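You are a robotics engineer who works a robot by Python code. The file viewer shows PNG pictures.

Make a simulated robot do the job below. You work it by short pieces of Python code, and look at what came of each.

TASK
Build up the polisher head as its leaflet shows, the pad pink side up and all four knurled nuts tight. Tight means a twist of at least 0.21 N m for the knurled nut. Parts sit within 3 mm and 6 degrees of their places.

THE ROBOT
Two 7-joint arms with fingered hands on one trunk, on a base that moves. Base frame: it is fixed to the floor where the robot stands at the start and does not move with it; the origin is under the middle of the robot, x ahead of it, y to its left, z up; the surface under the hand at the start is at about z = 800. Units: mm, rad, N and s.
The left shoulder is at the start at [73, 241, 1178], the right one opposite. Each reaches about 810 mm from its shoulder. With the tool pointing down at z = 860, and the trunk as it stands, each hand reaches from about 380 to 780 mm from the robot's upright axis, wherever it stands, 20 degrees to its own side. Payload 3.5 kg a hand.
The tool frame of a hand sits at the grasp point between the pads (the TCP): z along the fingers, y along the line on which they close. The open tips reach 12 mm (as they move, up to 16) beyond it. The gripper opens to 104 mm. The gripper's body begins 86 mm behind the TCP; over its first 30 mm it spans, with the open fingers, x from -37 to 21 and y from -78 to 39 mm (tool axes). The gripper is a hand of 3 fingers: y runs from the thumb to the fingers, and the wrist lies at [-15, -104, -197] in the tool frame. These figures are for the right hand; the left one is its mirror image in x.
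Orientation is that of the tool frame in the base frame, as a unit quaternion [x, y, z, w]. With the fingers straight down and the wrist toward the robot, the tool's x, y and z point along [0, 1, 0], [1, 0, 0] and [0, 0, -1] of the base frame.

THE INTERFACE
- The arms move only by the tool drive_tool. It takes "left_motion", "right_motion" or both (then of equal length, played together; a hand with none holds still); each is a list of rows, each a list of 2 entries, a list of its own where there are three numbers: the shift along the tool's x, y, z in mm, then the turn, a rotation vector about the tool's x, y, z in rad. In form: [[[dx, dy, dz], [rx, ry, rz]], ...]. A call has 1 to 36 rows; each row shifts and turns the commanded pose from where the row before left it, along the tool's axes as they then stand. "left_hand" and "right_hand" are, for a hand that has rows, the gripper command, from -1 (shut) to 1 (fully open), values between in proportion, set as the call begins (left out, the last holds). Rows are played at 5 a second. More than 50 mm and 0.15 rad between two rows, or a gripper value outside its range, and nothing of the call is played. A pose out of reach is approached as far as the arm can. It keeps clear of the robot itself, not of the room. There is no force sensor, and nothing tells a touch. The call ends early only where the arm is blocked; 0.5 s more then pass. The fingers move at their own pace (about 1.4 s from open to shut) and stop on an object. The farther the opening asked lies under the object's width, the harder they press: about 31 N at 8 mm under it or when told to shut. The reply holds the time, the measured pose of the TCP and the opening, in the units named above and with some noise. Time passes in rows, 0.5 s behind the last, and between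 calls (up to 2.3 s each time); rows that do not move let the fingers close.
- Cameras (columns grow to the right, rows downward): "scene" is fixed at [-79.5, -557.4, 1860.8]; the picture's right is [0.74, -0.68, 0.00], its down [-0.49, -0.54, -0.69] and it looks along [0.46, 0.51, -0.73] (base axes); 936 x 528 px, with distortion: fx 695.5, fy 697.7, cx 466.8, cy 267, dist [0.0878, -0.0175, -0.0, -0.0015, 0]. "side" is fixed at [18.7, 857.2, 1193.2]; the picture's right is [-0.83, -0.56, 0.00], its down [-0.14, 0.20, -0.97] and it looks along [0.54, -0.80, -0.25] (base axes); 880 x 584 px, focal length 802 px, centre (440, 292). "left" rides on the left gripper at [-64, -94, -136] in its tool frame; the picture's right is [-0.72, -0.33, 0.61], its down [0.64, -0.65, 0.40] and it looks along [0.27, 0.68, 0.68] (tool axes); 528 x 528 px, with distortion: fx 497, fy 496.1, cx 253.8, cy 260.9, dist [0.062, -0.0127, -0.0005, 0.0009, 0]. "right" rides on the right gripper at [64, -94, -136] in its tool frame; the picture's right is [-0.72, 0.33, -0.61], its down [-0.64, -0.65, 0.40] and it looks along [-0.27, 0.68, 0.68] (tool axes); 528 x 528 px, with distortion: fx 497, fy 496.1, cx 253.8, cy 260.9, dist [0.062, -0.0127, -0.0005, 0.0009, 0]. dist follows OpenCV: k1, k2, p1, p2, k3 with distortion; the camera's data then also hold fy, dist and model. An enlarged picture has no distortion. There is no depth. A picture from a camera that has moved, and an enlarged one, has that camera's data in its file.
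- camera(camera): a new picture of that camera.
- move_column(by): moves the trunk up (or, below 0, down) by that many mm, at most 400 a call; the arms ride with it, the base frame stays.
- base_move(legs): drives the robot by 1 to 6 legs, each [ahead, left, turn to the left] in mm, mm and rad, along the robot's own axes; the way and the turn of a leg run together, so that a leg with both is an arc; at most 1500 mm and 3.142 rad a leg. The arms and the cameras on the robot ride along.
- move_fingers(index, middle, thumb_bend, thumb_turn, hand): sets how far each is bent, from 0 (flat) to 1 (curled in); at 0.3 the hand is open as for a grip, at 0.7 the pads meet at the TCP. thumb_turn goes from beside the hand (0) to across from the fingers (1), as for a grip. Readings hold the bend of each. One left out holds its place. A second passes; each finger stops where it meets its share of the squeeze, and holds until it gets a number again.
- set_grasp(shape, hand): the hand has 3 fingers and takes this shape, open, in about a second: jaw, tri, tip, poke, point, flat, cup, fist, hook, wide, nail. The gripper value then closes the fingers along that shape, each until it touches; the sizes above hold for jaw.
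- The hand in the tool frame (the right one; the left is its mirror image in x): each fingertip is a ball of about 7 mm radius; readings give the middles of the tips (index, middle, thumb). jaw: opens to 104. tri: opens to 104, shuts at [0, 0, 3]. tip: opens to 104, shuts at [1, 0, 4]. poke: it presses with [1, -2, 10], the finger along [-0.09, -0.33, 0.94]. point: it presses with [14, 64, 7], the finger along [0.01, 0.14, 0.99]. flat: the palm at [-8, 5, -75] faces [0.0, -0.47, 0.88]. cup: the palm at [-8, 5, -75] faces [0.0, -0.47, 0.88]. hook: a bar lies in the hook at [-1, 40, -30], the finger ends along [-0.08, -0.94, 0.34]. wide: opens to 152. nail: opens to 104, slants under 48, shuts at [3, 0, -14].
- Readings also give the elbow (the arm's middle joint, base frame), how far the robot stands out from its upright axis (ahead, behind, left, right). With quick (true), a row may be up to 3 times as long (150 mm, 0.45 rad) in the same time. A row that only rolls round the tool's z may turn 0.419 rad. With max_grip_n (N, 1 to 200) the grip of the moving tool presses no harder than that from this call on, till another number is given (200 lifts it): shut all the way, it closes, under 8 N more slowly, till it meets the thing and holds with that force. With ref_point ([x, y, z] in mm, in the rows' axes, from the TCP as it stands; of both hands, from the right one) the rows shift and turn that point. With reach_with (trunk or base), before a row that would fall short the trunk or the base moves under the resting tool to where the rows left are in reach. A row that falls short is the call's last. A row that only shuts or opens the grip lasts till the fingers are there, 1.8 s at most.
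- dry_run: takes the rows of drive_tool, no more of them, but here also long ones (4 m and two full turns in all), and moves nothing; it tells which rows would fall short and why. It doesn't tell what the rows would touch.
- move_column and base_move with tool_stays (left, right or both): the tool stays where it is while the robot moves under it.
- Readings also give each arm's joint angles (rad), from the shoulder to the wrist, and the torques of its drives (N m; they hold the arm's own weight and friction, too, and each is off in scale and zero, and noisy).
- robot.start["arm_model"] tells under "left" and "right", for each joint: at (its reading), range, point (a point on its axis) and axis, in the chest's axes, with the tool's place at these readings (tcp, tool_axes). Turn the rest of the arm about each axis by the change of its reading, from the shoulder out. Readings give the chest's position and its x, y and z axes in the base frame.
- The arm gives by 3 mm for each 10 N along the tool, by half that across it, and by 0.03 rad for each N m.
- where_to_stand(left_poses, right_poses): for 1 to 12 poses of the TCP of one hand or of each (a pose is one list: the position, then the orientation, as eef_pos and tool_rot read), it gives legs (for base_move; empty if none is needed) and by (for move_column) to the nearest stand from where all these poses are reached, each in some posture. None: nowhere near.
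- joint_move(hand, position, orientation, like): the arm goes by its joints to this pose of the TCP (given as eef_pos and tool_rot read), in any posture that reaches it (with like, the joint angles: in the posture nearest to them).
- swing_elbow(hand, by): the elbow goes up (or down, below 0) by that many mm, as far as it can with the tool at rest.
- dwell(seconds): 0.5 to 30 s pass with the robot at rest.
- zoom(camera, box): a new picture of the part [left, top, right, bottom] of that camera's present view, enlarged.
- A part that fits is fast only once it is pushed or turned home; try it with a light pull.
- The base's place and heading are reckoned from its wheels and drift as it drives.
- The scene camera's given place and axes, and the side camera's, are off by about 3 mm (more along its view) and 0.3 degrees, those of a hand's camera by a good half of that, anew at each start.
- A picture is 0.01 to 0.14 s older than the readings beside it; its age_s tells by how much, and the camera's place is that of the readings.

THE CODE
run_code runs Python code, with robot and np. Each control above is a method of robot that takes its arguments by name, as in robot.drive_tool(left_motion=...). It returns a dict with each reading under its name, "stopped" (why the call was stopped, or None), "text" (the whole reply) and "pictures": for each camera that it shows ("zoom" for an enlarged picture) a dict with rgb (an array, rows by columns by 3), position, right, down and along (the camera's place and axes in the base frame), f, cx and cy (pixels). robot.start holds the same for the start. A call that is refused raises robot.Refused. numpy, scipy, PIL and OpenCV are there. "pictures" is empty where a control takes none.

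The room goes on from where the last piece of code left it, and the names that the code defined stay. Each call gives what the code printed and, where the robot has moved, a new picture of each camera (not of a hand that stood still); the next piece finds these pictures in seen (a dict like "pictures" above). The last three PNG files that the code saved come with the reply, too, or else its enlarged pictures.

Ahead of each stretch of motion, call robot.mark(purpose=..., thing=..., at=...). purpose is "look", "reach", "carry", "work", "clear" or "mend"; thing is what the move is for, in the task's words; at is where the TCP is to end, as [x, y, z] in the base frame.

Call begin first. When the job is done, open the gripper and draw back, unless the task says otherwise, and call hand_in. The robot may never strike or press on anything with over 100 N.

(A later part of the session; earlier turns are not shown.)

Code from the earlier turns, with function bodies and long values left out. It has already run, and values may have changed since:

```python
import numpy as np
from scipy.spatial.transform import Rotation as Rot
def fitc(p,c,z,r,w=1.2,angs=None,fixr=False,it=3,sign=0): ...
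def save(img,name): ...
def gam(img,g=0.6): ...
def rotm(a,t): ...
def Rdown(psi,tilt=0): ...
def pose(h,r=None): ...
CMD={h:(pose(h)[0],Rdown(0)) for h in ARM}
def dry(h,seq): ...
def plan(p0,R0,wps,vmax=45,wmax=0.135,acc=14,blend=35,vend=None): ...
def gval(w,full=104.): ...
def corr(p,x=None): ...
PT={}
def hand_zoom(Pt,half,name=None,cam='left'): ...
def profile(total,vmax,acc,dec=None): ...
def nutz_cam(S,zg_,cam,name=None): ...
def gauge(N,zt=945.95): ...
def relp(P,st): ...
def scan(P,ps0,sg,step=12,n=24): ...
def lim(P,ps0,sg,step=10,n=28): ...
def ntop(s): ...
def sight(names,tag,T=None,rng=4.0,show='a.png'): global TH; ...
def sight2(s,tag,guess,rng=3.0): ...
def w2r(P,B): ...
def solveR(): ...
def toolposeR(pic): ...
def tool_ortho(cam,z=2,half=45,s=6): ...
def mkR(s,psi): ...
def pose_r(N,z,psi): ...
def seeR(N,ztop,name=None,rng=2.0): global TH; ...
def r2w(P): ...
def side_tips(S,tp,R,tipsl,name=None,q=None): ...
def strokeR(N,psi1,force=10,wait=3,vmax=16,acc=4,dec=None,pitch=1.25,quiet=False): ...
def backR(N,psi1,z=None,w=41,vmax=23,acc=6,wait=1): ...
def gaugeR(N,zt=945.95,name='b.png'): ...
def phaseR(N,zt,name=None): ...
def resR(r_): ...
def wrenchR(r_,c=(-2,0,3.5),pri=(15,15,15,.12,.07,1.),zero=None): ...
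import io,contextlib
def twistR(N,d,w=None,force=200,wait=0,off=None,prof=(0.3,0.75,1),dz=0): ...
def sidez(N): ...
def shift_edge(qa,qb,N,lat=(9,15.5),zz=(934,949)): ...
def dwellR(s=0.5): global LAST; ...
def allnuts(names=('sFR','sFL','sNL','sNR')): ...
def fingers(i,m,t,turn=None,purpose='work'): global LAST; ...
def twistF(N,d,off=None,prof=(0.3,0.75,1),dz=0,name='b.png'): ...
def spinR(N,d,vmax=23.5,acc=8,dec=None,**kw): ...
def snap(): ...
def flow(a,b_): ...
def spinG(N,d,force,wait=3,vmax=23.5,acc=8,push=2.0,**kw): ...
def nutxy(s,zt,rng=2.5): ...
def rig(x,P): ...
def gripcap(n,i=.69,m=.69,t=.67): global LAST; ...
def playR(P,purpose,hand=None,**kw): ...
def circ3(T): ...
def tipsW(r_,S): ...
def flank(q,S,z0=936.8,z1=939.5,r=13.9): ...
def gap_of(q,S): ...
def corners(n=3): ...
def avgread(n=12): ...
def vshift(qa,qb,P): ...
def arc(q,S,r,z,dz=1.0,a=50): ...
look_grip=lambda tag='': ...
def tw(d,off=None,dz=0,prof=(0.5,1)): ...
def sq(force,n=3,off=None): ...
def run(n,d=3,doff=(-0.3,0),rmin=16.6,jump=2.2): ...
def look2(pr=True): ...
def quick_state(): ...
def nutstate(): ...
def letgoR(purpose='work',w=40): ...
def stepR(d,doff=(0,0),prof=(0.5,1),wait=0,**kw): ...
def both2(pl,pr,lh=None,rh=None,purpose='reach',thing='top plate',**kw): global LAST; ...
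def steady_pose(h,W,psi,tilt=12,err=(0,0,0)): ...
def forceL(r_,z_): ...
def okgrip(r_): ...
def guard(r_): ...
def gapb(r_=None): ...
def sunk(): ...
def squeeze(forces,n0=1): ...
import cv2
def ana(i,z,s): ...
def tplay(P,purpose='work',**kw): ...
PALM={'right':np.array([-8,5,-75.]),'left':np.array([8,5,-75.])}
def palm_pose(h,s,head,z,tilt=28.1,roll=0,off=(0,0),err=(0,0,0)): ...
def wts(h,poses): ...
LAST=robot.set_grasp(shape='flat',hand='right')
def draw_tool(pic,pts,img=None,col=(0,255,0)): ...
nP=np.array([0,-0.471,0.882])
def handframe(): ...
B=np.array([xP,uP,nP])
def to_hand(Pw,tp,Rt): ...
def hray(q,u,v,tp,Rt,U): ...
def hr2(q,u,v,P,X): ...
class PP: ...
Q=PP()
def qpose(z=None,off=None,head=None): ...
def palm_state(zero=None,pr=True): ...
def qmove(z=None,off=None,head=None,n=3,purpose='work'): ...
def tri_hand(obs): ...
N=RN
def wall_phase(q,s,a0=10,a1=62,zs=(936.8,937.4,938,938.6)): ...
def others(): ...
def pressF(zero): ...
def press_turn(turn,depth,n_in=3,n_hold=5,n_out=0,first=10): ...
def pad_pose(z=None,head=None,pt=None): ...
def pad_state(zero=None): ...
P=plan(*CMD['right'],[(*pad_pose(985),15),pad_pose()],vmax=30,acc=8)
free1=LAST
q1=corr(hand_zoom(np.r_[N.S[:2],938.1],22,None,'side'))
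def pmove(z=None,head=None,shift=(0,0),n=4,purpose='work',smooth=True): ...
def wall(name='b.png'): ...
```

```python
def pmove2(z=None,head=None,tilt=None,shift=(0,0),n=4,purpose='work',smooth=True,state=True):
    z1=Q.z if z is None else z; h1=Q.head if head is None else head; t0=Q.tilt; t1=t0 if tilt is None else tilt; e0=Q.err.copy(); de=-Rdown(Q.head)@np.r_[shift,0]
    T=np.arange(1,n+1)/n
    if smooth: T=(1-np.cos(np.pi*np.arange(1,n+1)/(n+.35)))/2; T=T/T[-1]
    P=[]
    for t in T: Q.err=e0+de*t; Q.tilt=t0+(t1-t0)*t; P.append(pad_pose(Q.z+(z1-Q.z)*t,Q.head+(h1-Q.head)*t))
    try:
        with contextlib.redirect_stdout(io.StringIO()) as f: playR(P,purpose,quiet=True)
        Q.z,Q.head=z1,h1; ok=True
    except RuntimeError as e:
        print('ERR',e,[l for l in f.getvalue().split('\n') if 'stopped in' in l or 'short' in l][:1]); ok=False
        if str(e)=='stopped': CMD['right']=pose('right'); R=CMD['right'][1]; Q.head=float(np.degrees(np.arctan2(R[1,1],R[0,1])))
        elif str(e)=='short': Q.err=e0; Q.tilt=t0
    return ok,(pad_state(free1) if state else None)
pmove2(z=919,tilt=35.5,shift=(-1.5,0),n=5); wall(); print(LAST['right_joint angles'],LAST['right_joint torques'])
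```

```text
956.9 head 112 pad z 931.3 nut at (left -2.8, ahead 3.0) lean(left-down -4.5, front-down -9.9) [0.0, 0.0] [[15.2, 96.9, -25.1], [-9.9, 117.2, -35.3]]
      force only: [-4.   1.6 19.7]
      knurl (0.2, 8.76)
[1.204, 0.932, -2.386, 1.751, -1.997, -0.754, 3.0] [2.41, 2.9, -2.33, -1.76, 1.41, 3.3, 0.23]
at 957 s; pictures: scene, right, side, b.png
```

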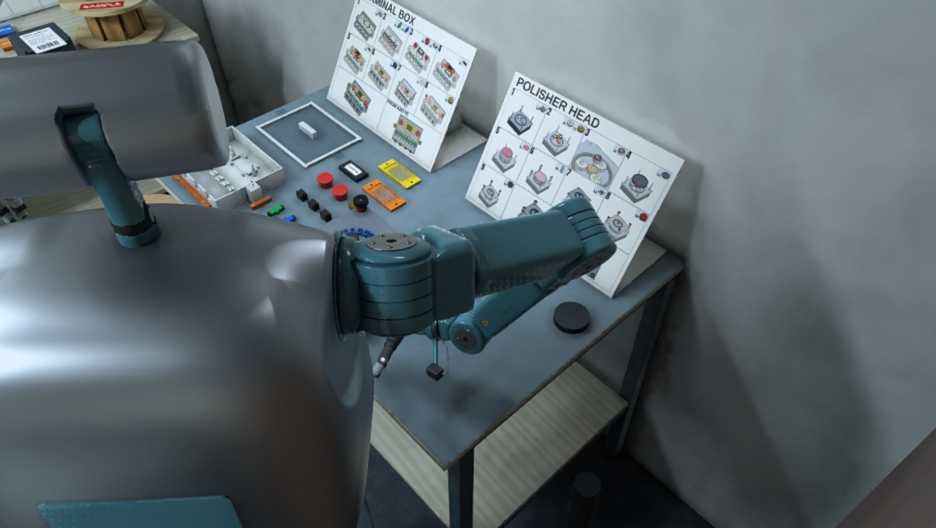

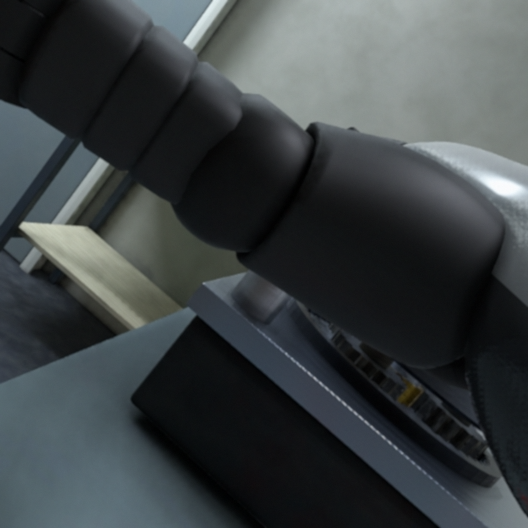

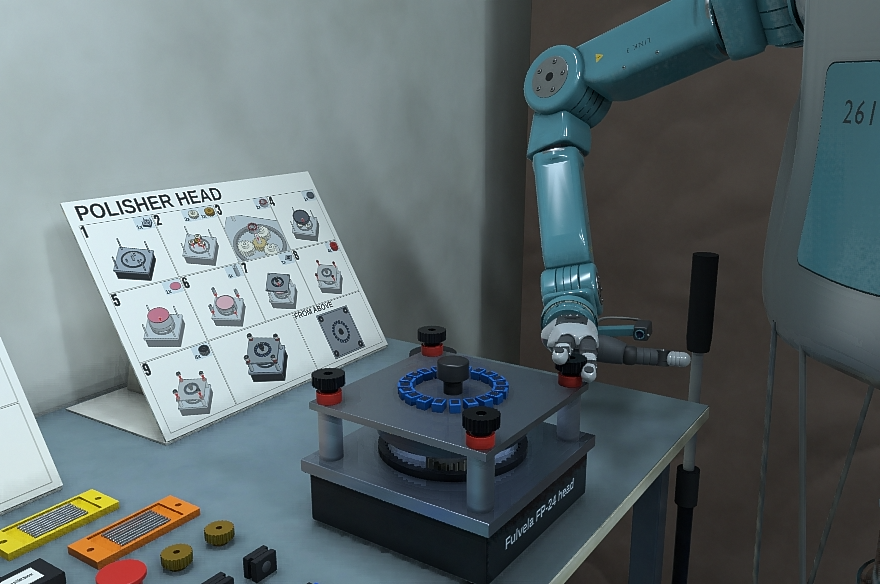

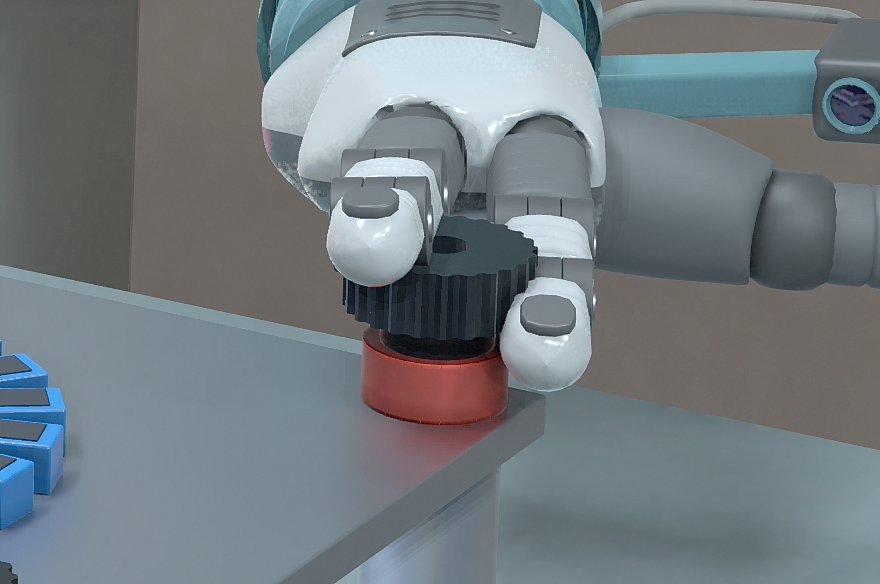

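```python
qa_=wall('a.png'); qb_=wall('b.png')
d=cv2.GaussianBlur(np.abs(qa_['rgb'].astype(float)-qb_['rgb'].astype(float)).mean(2),(0,0),1.5); print('diff max',d.max()); save(np.clip(d*8,0,255).astype(np.uint8),'c.png')
Q.err=Q.err-Rdown(Q.head)@np.array([3.,0,0])
P=plan(*CMD['right'],[(*pad_pose(955),10),pad_pose(1005)],vmax=25,acc=8); playR(P,'clear',quiet=True); Q.z=1005; free1=LAST
pad_state(); allnuts()
```

```text
knurl (0.8, 3.96)
      knurl (1.6, 2.02)
diff max 165.84955255742818
963.8 head 112 pad z 1017.9 nut at (left -6.5, ahead 7.6) lean(left-down -4.6, front-down -9.8) [0.01, 0.0] [[12.6, 96.3, -23.8], [-10.8, 107.3, -18.8]]
963.8 {'sFR': (np.float64(-0.21), (14.5, 0.172)), 'sFL': (np.float64(-0.16), (14.6, 0.144)), 'sNL': (np.float64(-0.182), (12.8, 0.098)), 'sNR': (np.float64(-0.233), (3.3, 0.15))}
at 967 s; pictures: scene, right, side, a.png, b.png, c.png
```

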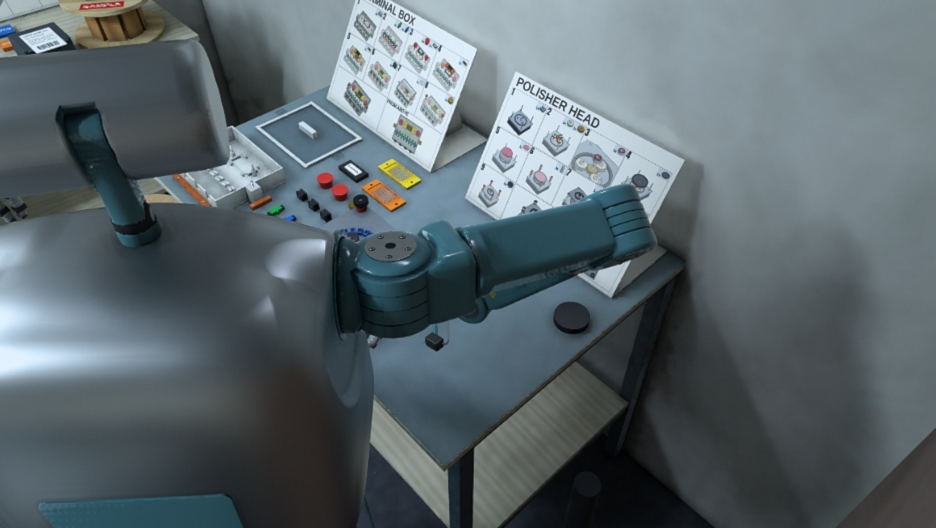

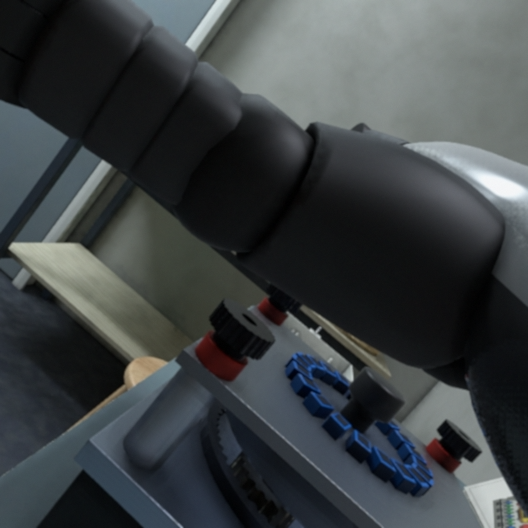

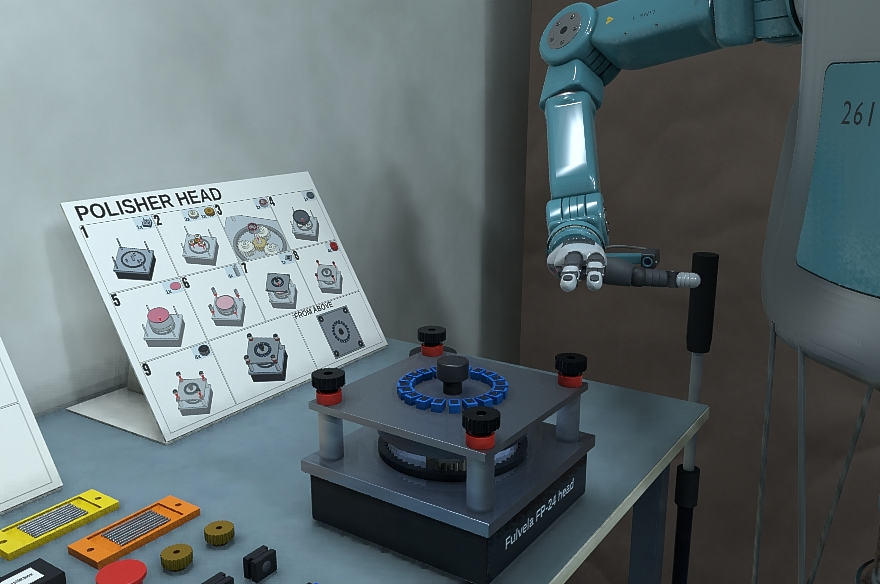

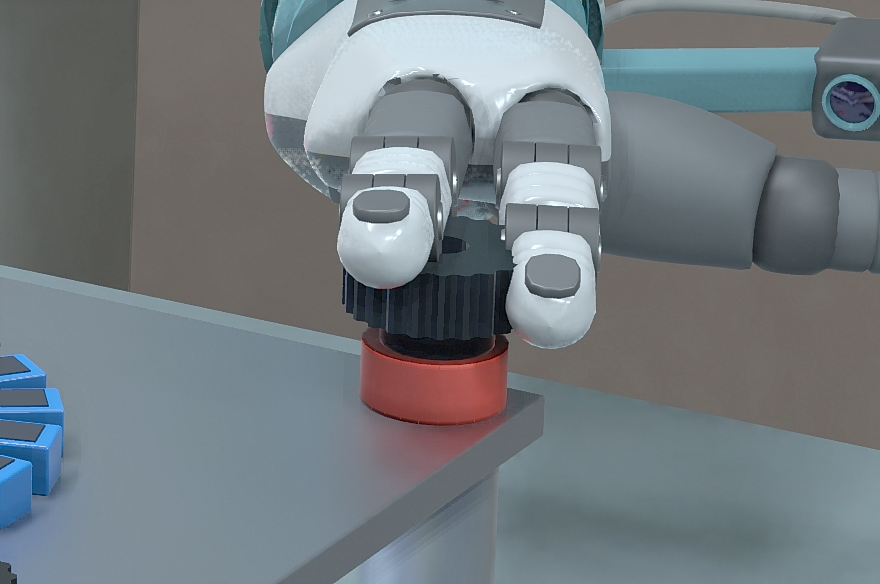

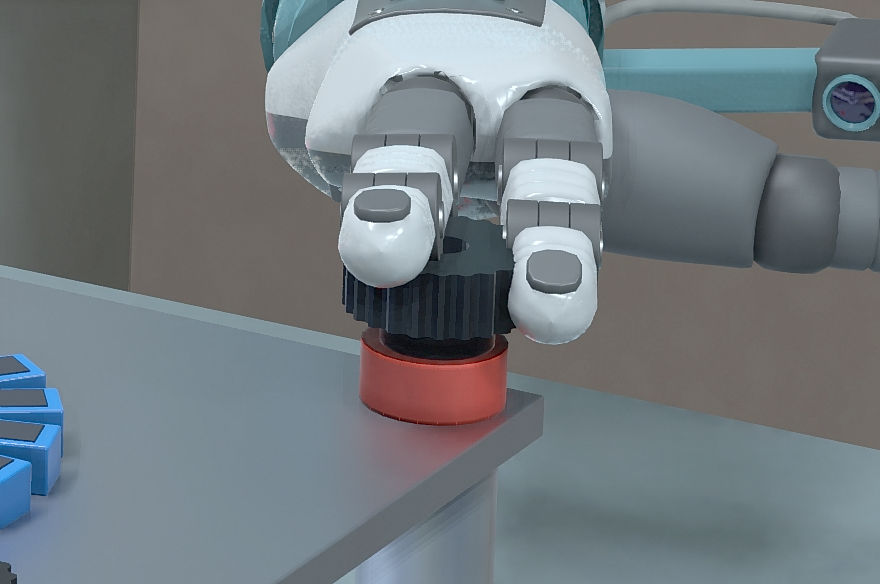

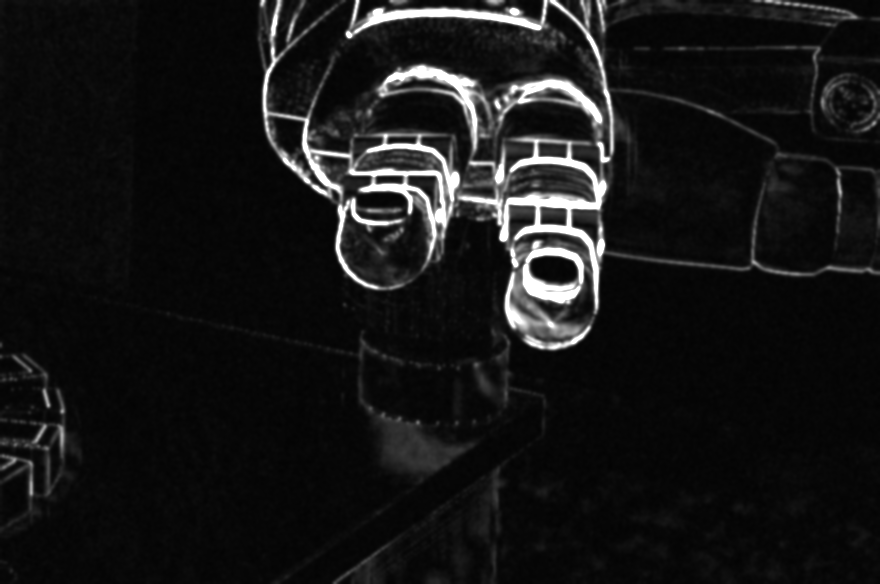

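```python
G0={'sFR':-0.143,'sFL':-0.178,'sNL':-0.061,'sNR':-0.065}; SH={}
for s_ in G0:
    with contextlib.redirect_stdout(io.StringIO()):
        z=946.2+G0[s_]; c=np.r_[PT[s_][:2],z]; q1=corr(hand_zoom(np.r_[PT[s_][:2],938.1],22,None,'side')); cc,rr,res=fitc(q1,c,z,4.35,w=1.5,fixr=True)
    SH[s_]=cc[:2]-PT[s_][:2]; print(s_,SH[s_].round(2),round(res,3))
print(CMD['right'][0],pose('right')[0],LAST['right_joint angles'])
```

```text
sFR [-0.16  0.17] 0.068
sFL [0.21 0.11] 0.056
sNL [0.25 0.5 ] 0.042
sNR [-0.07  0.52] 0.101
[322.73 149.82 933.12] [322.8 146.5 942.4] [1.459, 1.164, -2.431, 2.08, -2.037, -0.543, 3.023]
at 970 s; pictures: 4161_zoom.png, 4163_zoom.png, 4165_zoom.png
```

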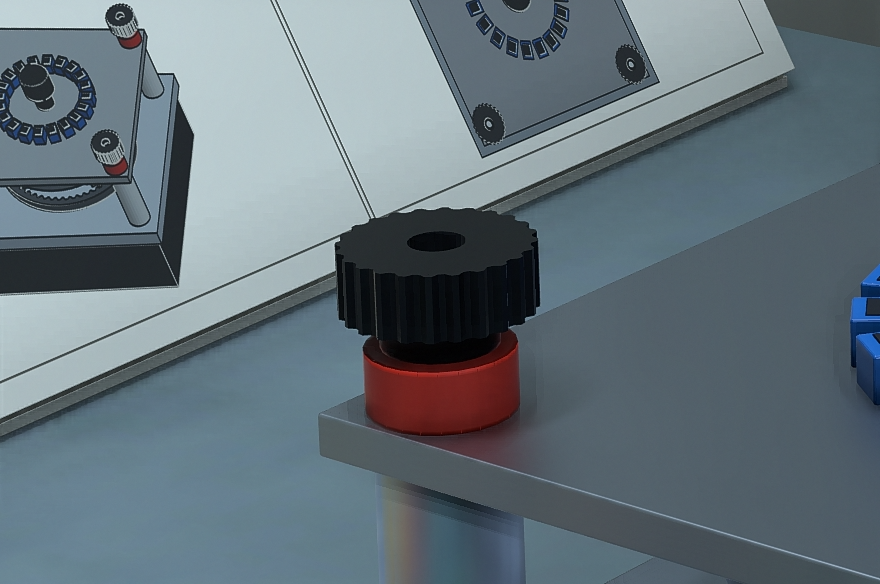

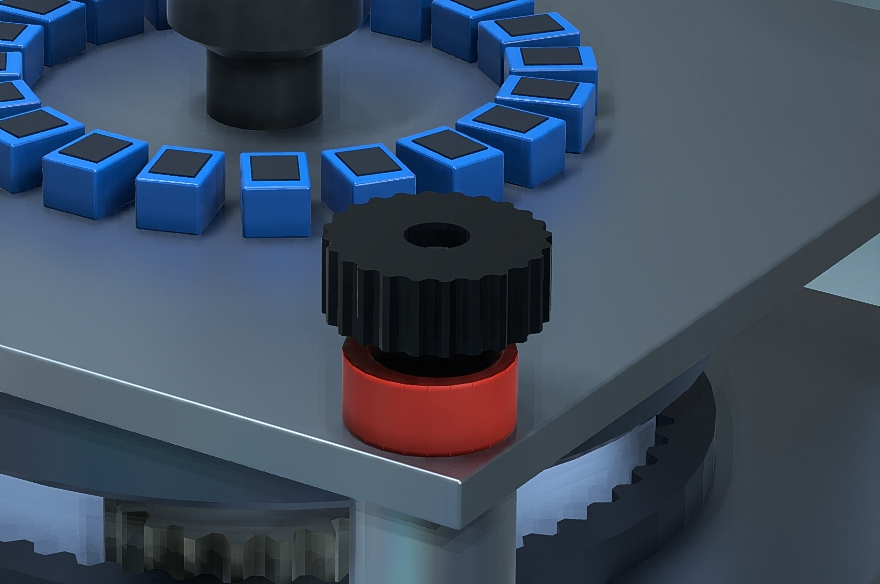

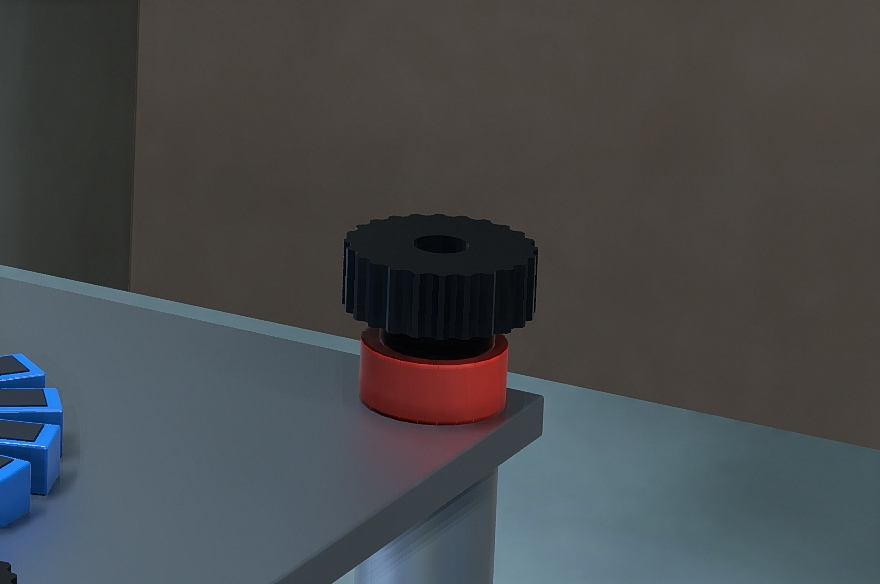

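```python
for s_ in SH: PT[s_]=PT[s_]+np.r_[SH[s_],0]
p,R=pose('right'); CMD['right']=(p-np.array([1.0,-1.2,-2.4]),Rot.from_matrix(R).as_matrix())
N=mkR('sNR',52); N.err={52.:np.array([1.0,-0.8,-2.3])}; N.off=np.array([-1.3,-1.0]); N.z=943
a=pose_r(N,1000,N.psi); P=plan(*CMD['right'],[a],vmax=40,acc=12)
pts=np.array(LAST['right_fingertips']+[[64,-94,-136]]); print([round(min((p+R@x)[2] for x in pts)) for p,R in P])
playR(P,'reach',quiet=True)
LAST=robot.set_grasp(shape='jaw',hand='right')
playR(plan(*CMD['right'],[pose_r(N,962,N.psi)],vmax=10,acc=5),'reach',hand=gval(41),quiet=True)
print(LAST['clock'],LAST['right_bend'],LAST['right_fingertips'],LAST['right_joint angles']); ih=seeR(N,946.0,'a.png',rng=4); allnuts()
```

```text
[1000, 1009, 1021, 1025, 1024, 1023, 1023, 1022, 1021, 1021, 1021, 1021]
right hand would fall short: row 8, 9, 10, 11 (row 8: joint 4 at its end (1 is at the shoulder); short by 9.0 mm and 0.122 rad; another posture of the arm reaches the last pose; with reach_with the robot looks for a place from which the rows are in reach)
right fingertips at the last pose, as now bent (base frame): [[364.0, 282.0, 1024.0], [389.0, 277.0, 1019.0], [205.0, 234.0, 1086.0]]
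Traceback (most recent call last):
  File "code358", line 6, in <module>
    playR(P,'reach',quiet=True)
    ~~~~~^^^^^^^^^^^^^^^^^^^^^^
  File "code242", line 3, in playR
    if 'short' in d: print(d); raise RuntimeError('short')
                               ^^^^^^^^^^^^^^^^^^^^^^^^^^^
RuntimeError: short
at 972 s; pictures: scene, side
```

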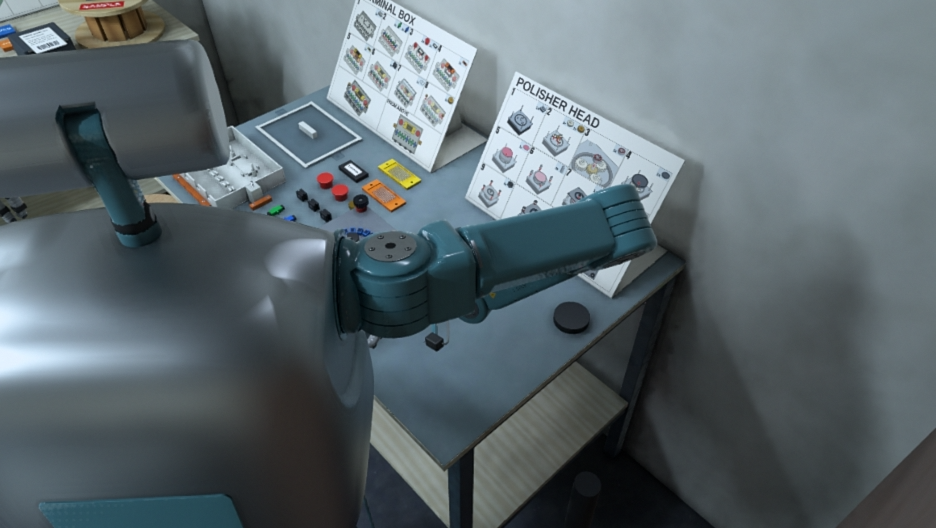

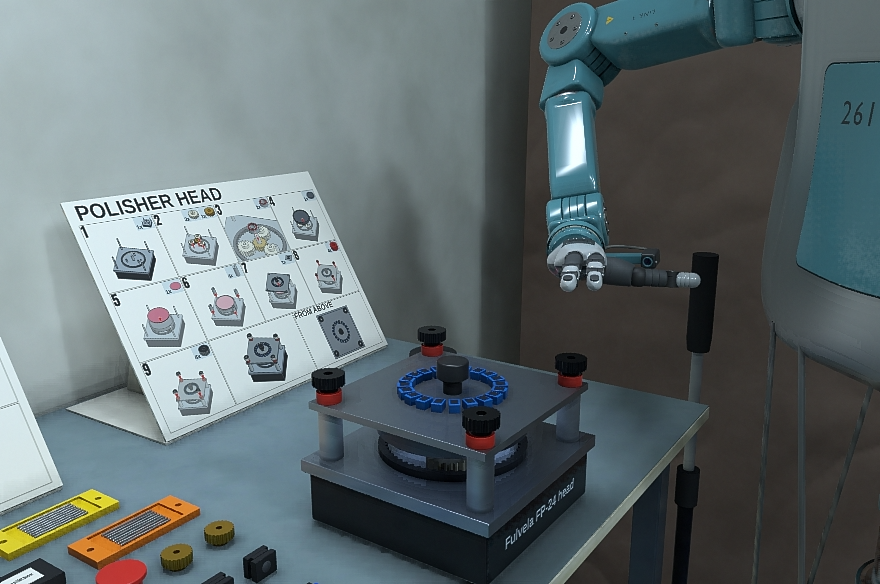

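```python
a=pose_r(N,982,N.psi); best=None
for hd,tl,dxy,z in [(90,14,(5,25),965),(85,18,(10,35),960),(75,20,(10,35),955),(100,10,(0,30),970)]:
    mid=(np.r_[N.Sr+dxy,z],Rdown(hd)@rotm(np.array([1.,0,0]),-np.radians(tl)),30)
    P=plan(*CMD['right'],[mid,a],vmax=40,acc=12); t=dry('right',P)['text']; lo=min(min((p+R@x)[2] for x in pts) for p,R in P); print(hd,t[:60],round(lo),len(P))
    if 'short' not in t and best is None and lo>985: best=P
playR(best,'reach',quiet=True)
LAST=robot.set_grasp(shape='jaw',hand='right')
playR(plan(*CMD['right'],[pose_r(N,963,N.psi)],vmax=5,acc=3),'reach',hand=gval(41),quiet=True)
print(LAST['clock'],LAST['right_bend'],LAST['right_fingertips'],LAST['right_joint angles']); ih=seeR(N,946.0,'a.png',rng=4); allnuts()
```

```text
90 every row is in reach
right fingertips at the last pose, as  1000 12
85 every row is in reach
right fingertips at the last pose, as  999 12
75 every row is in reach
right fingertips at the last pose, as  998 12
100 every row is in reach
right fingertips at the last pose, as  1001 13
980.2 [0.57, 0.56, 0.56, 1.0] [[6.2, 24.1, 3.4], [-10.5, 26.8, 2.0], [0.2, -25.3, 2.4]] [1.503, 0.607, -1.997, 2.384, 0.49, -1.51, 1.913]
nut seen at [-0.19 -1.76] res 0.06 in hand [-0.87 -0.51 14.82] tcp err [ 0.86 -3.23 -4.48]
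980.2 {'sFR': (np.float64(-0.123), (14.4, 0.177)), 'sFL': (np.float64(-0.173), (14.8, 0.176)), 'sNL': (np.float64(-0.054), (13.2, 0.184)), 'sNR': (np.float64(-0.068), (3.5, 0.155))}
at 985 s; pictures: scene, right, side, a.png
```

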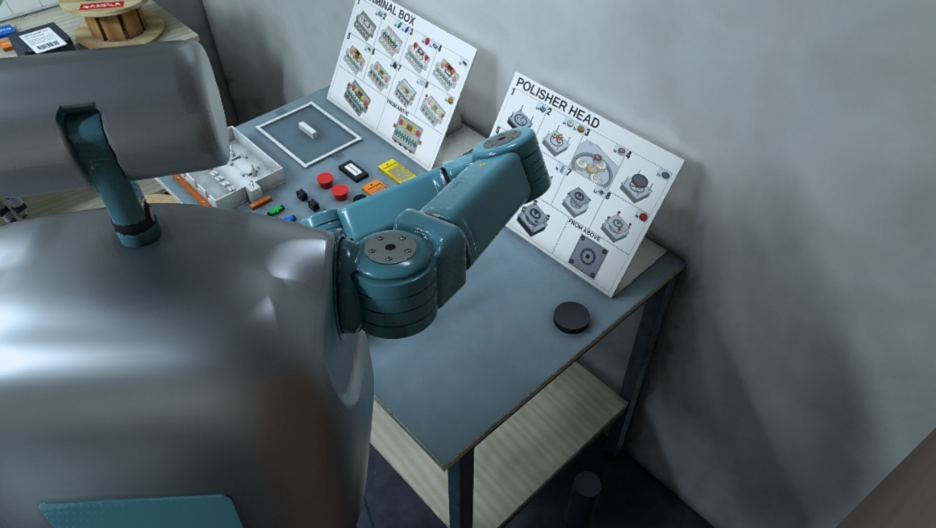

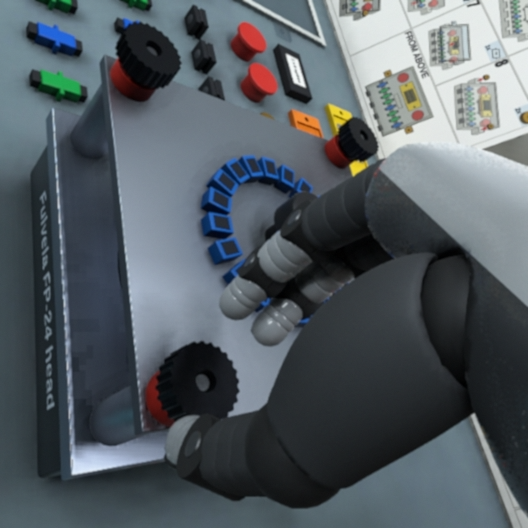

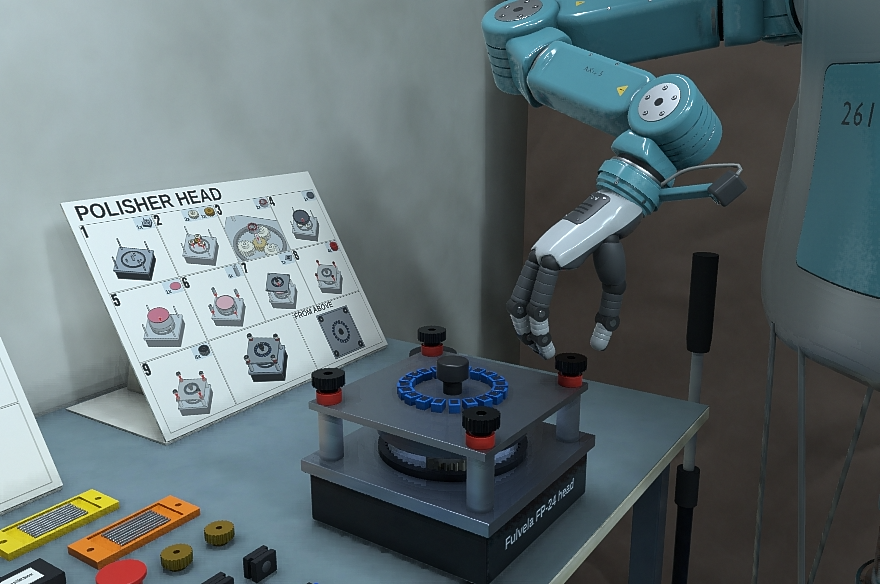

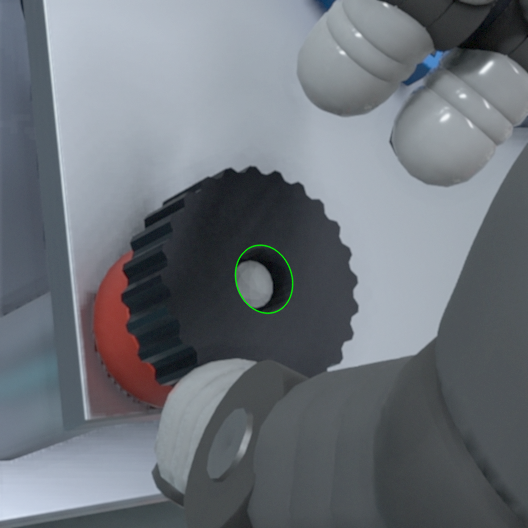

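```python
def meangap():
    T=np.array(LAST['right_fingertips']); g=(T[0,1]+T[1,1])/2-T[2,1]-14; return (gapb()+LAST['right_gripper_width']+g)/3
def try_nut(force=26,step=6,maxturn=54,first=10):
    global free1
    free1=LAST
    playR([CMD['right']]*3,'work',hand=-1,max_grip_n=first,quiet=True); quick_state(); g=meangap(); print('   gap %.1f'%g)
    if g<18.5: letgoR(); print('SUNK at closing, let go'); return 'sunk'
    playR([CMD['right']],'work',hand=-1,max_grip_n=force,quiet=True); quick_state(); g=meangap(); print('   gap %.1f'%g)
    if g<16.3: letgoR(); print('SUNK at squeeze, let go'); return 'sunk2'
    t=0
    while t<maxturn:
        w,c_,r_=stepR(step); t+=step; g=meangap(); print('   turned',t,'gap %.1f'%g)
        if g<15.8 or abs(c_[0]+2)>5.5: letgoR(); print('SLIPPED, let go'); return 'slip'
        if N.psi<=58: nutstate()
    letgoR(); return 'done'
N.err={52.:np.array([1.0,-1.2,-4.3])}; N.z=943.3
playR(plan(*CMD['right'],[pose_r(N,N.z,N.psi)],vmax=8,acc=4),'reach',quiet=True); ih=seeR(N,946.0,'a.png',rng=3)[0]
if abs(ih[0]+1.4)<1.1 and abs(ih[1]+.8)<1.6 and -4.5<ih[2]<-1: print(try_nut()); s=nutstate(); save(gam(s[2]['rgb'],.6),'b.png')
```

```text
nut seen at [ 1.68 -0.74] res 0.07 in hand [-1.58  0.37 -0.82] tcp err [ 1.61 -2.85 -2.42]
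at 988 s; pictures: scene, right, side, a.png
```

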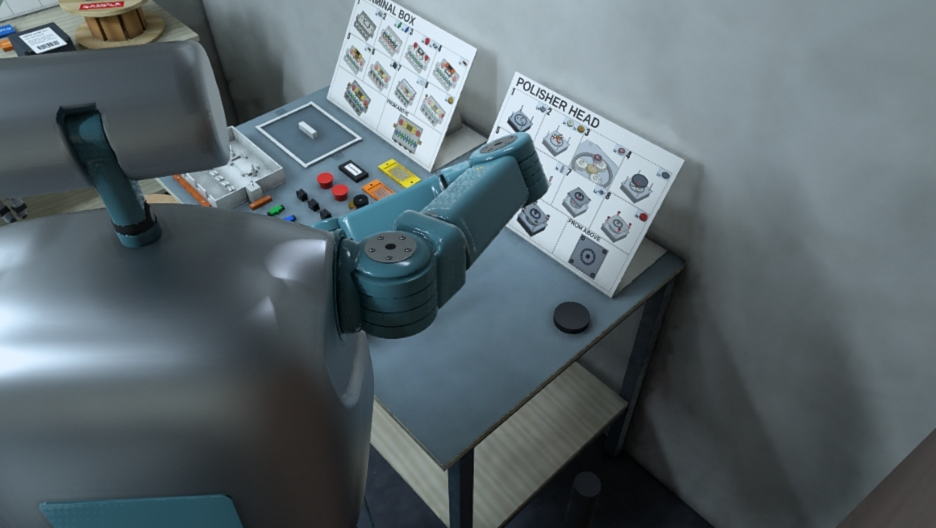

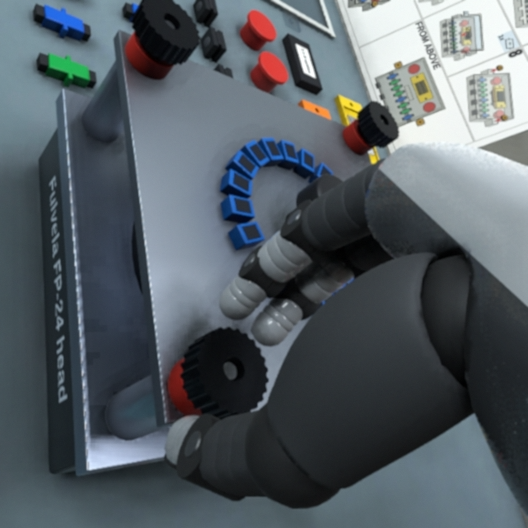

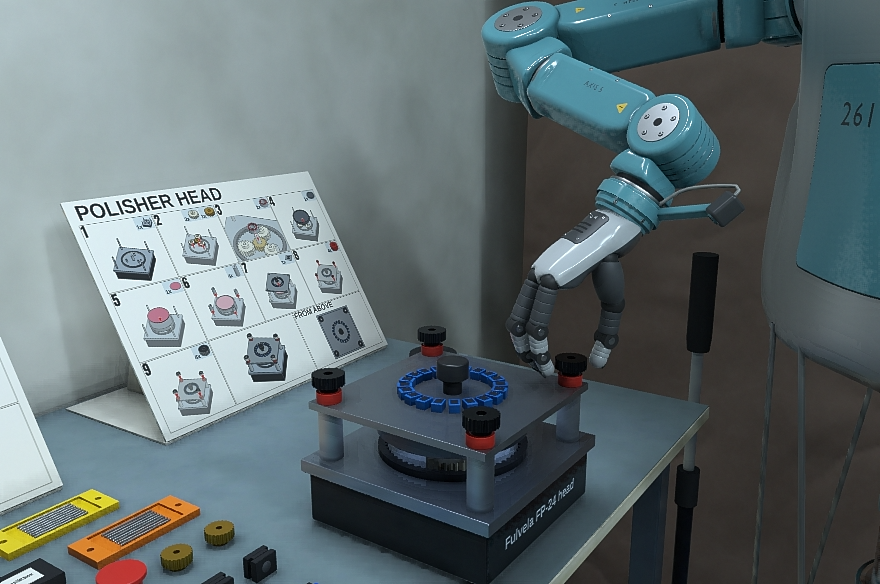

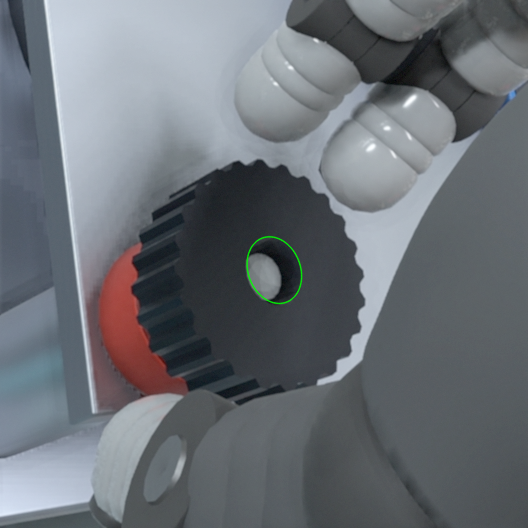

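```python
N.z=942.3; CMD_save=CMD['right']
def try_nut(force=26,step=6,maxturn=54,first=10):
    global free1
    free1=LAST
    playR([pose_r(N,N.z,N.psi)]*3,'work',hand=-1,max_grip_n=first,quiet=True); quick_state(); g=meangap(); print('   gap %.1f'%g)
    if g<18.5: letgoR(); print('SUNK at closing, let go'); return 'sunk'
    playR([CMD['right']],'work',hand=-1,max_grip_n=force,quiet=True); quick_state(); g=meangap(); print('   gap %.1f'%g)
    if g<16.3: letgoR(); print('SUNK at squeeze, let go'); return 'sunk2'
    t=0
    while t<maxturn:
        w,c_,r_=stepR(step); t+=step; g=meangap(); print('   turned',t,'gap %.1f'%g)
        if g<15.8 or abs(c_[0]+2)>5.5: letgoR(); print('SLIPPED, let go'); return 'slip'
        if N.psi<=58: nutstate()
    letgoR(); return 'done'
print(try_nut()); s=nutstate(); save(gam(s[2]['rgb'],.6),'b.png')
```

```text
992.0 psi 52 [0.65, 0.63, 0.62] [[6.5, 13.7, 4.4], [-11.0, 16.1, 3.8], [0.0, -18.5, 2.8]] w 18.4 | F [-1.9 -1.2 -1.1] Mz 0.02 circle [-4.4 -0.9] 18.2
   gap 19.0
993.1 psi 52 [0.68, 0.66, 0.63] [[3.5, 11.3, 3.3], [-11.5, 12.4, 2.5], [0.7, -14.7, 2.4]] w 13.1 | F [-6.9 -2.  -1.4] Mz 0.15 circle [-4.9 -0.9] 14.9
   gap 13.3
SUNK at squeeze, let go
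sunk2
      nut gap -0.067 phase 2.0 (0.15)
at 995 s; pictures: scene, side, b.png
```

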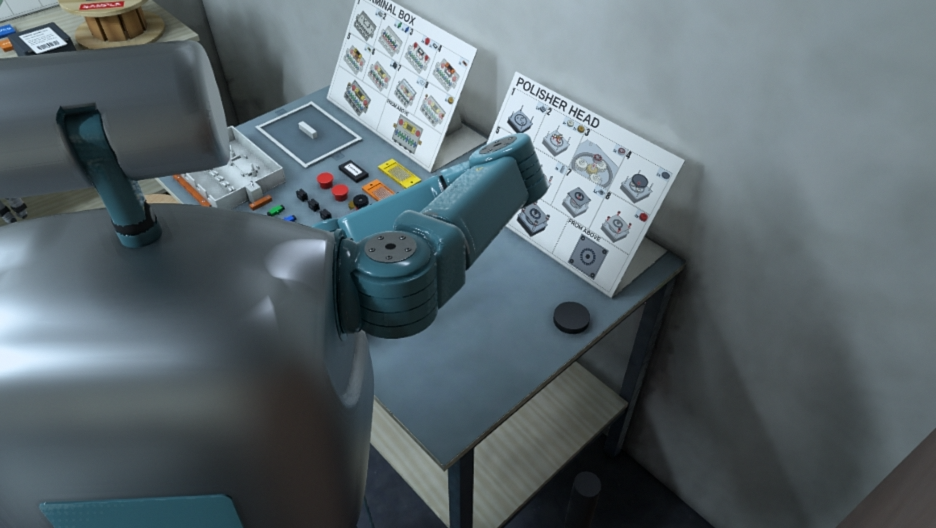

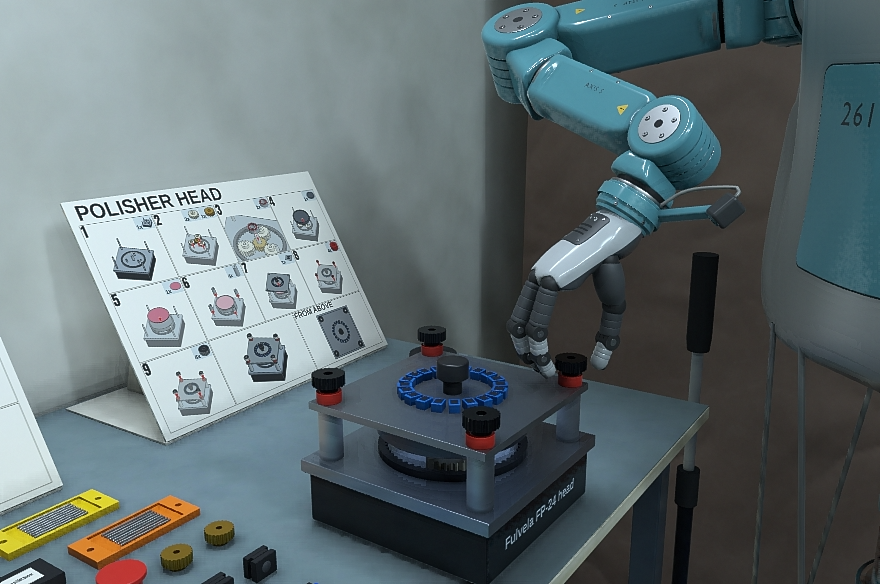

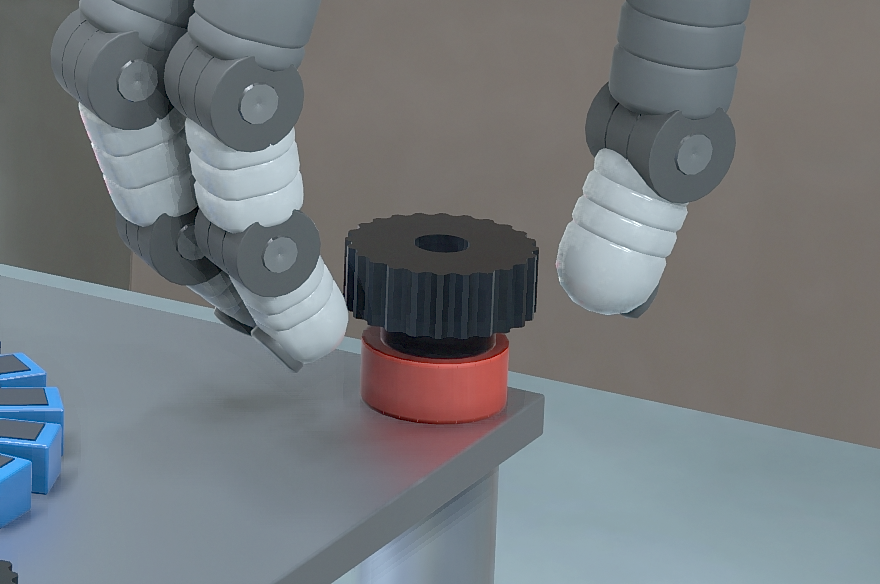

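```python
N.off=np.array([-0.9,-1.2]); free1=LAST
playR([pose_r(N,N.z,N.psi)]*3,'mend',hand=-1,max_grip_n=10,quiet=True); quick_state(); g=meangap(); print('   gap %.1f'%g)
if g<17.8: letgoR('mend'); print('SUNK')
else:
    P=[pose_r(N,N.z,N.psi+x) for x in profile(66,11,3)]; playR(P,'mend',quiet=True); N.psi+=66; quick_state(); g=meangap(); print('   gap %.1f'%g)
    if g<17.3: letgoR('mend'); print('SUNK in the turn')
    print(seeR(N,946.0,'a.png',rng=3),phaseR(N,946.0))
```

```text
998.8 psi 52 [0.62, 0.62, 0.61] [[5.7, 17.2, 3.9], [-11.3, 17.5, 4.2], [-0.8, -18.6, 2.8]] w 21.6 | F [-0.9 -0.4 -0.5] Mz 0.07 circle [-3.1  0.3] 19.0
   gap 22.3
1001.1 psi 118 [0.66, 0.65, 0.62] [[6.6, 14.1, 2.5], [-10.1, 13.8, 2.9], [0.1, -16.4, 2.3]] w 19.7 | F [-5.9  3.6 -0.4] Mz 0.04 circle [-1.5 -0.1] 16.4
   gap 17.8
nut seen at [-0.31  0.54] res 0.08 in hand [-2.99  0.31 -3.24] tcp err [-0.46 -2.95 -3.84]
(array([-2.99,  0.31, -3.24]), array([-0.46, -2.95, -3.84]), array([-0.31,  0.54,  0.  ])) (11.5, 0.12)
at 1004 s; pictures: scene, right, side, a.png
```

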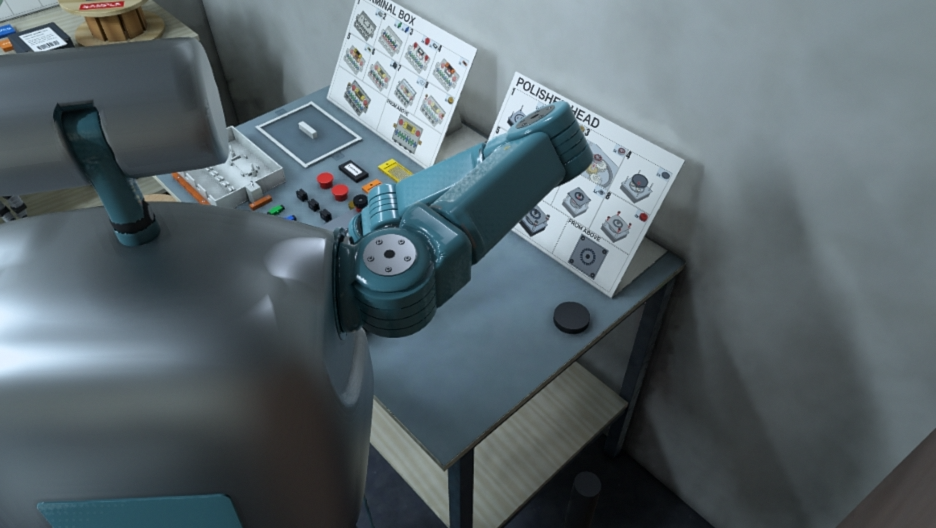

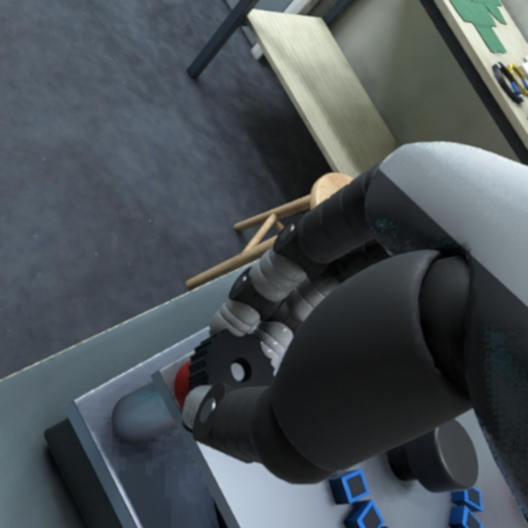

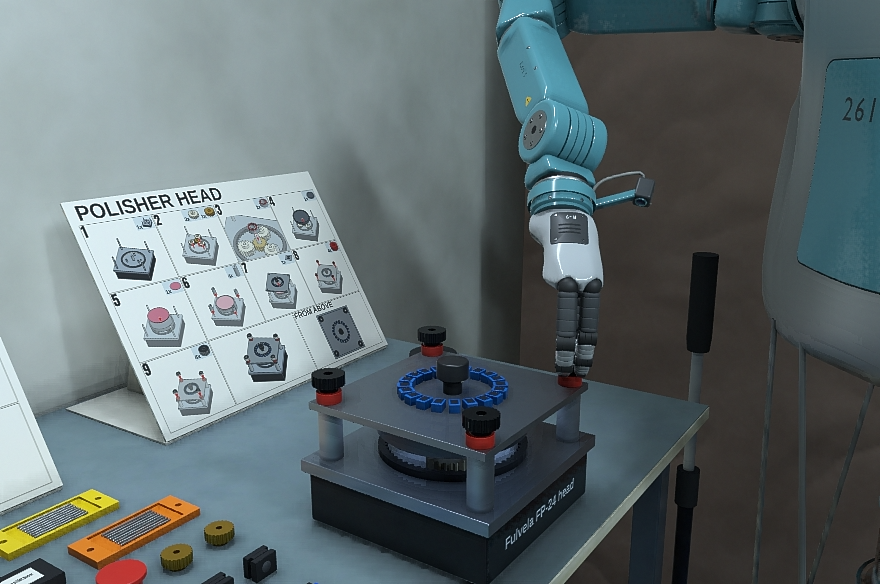

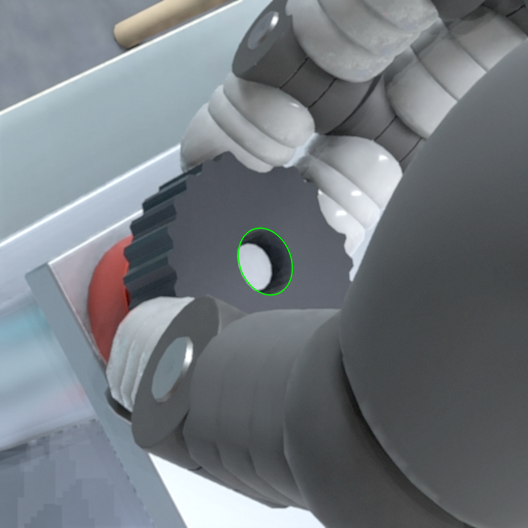

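```python
P=[pose_r(N,N.z,N.psi+x) for x in profile(22,7,3)]; playR(P,'mend',quiet=True); N.psi+=22; quick_state(); g=meangap(); print('   gap %.1f'%g)
if g<16.5: letgoR('mend'); print('SUNK in the turn')
print(phaseR(N,946.0,'a.png'))
```

```text
1007.8 psi 140 [0.67, 0.65, 0.63] [[6.7, 12.7, 2.9], [-10.1, 13.8, 2.9], [0.3, -17.8, 2.6]] w 18.1 | F [-8.   1.2  0.5] Mz 0.15 circle [-2.7 -1.3] 16.8
   gap 16.9
(2.7, 0.086)
at 1008 s; pictures: scene, right, side, a.png
```

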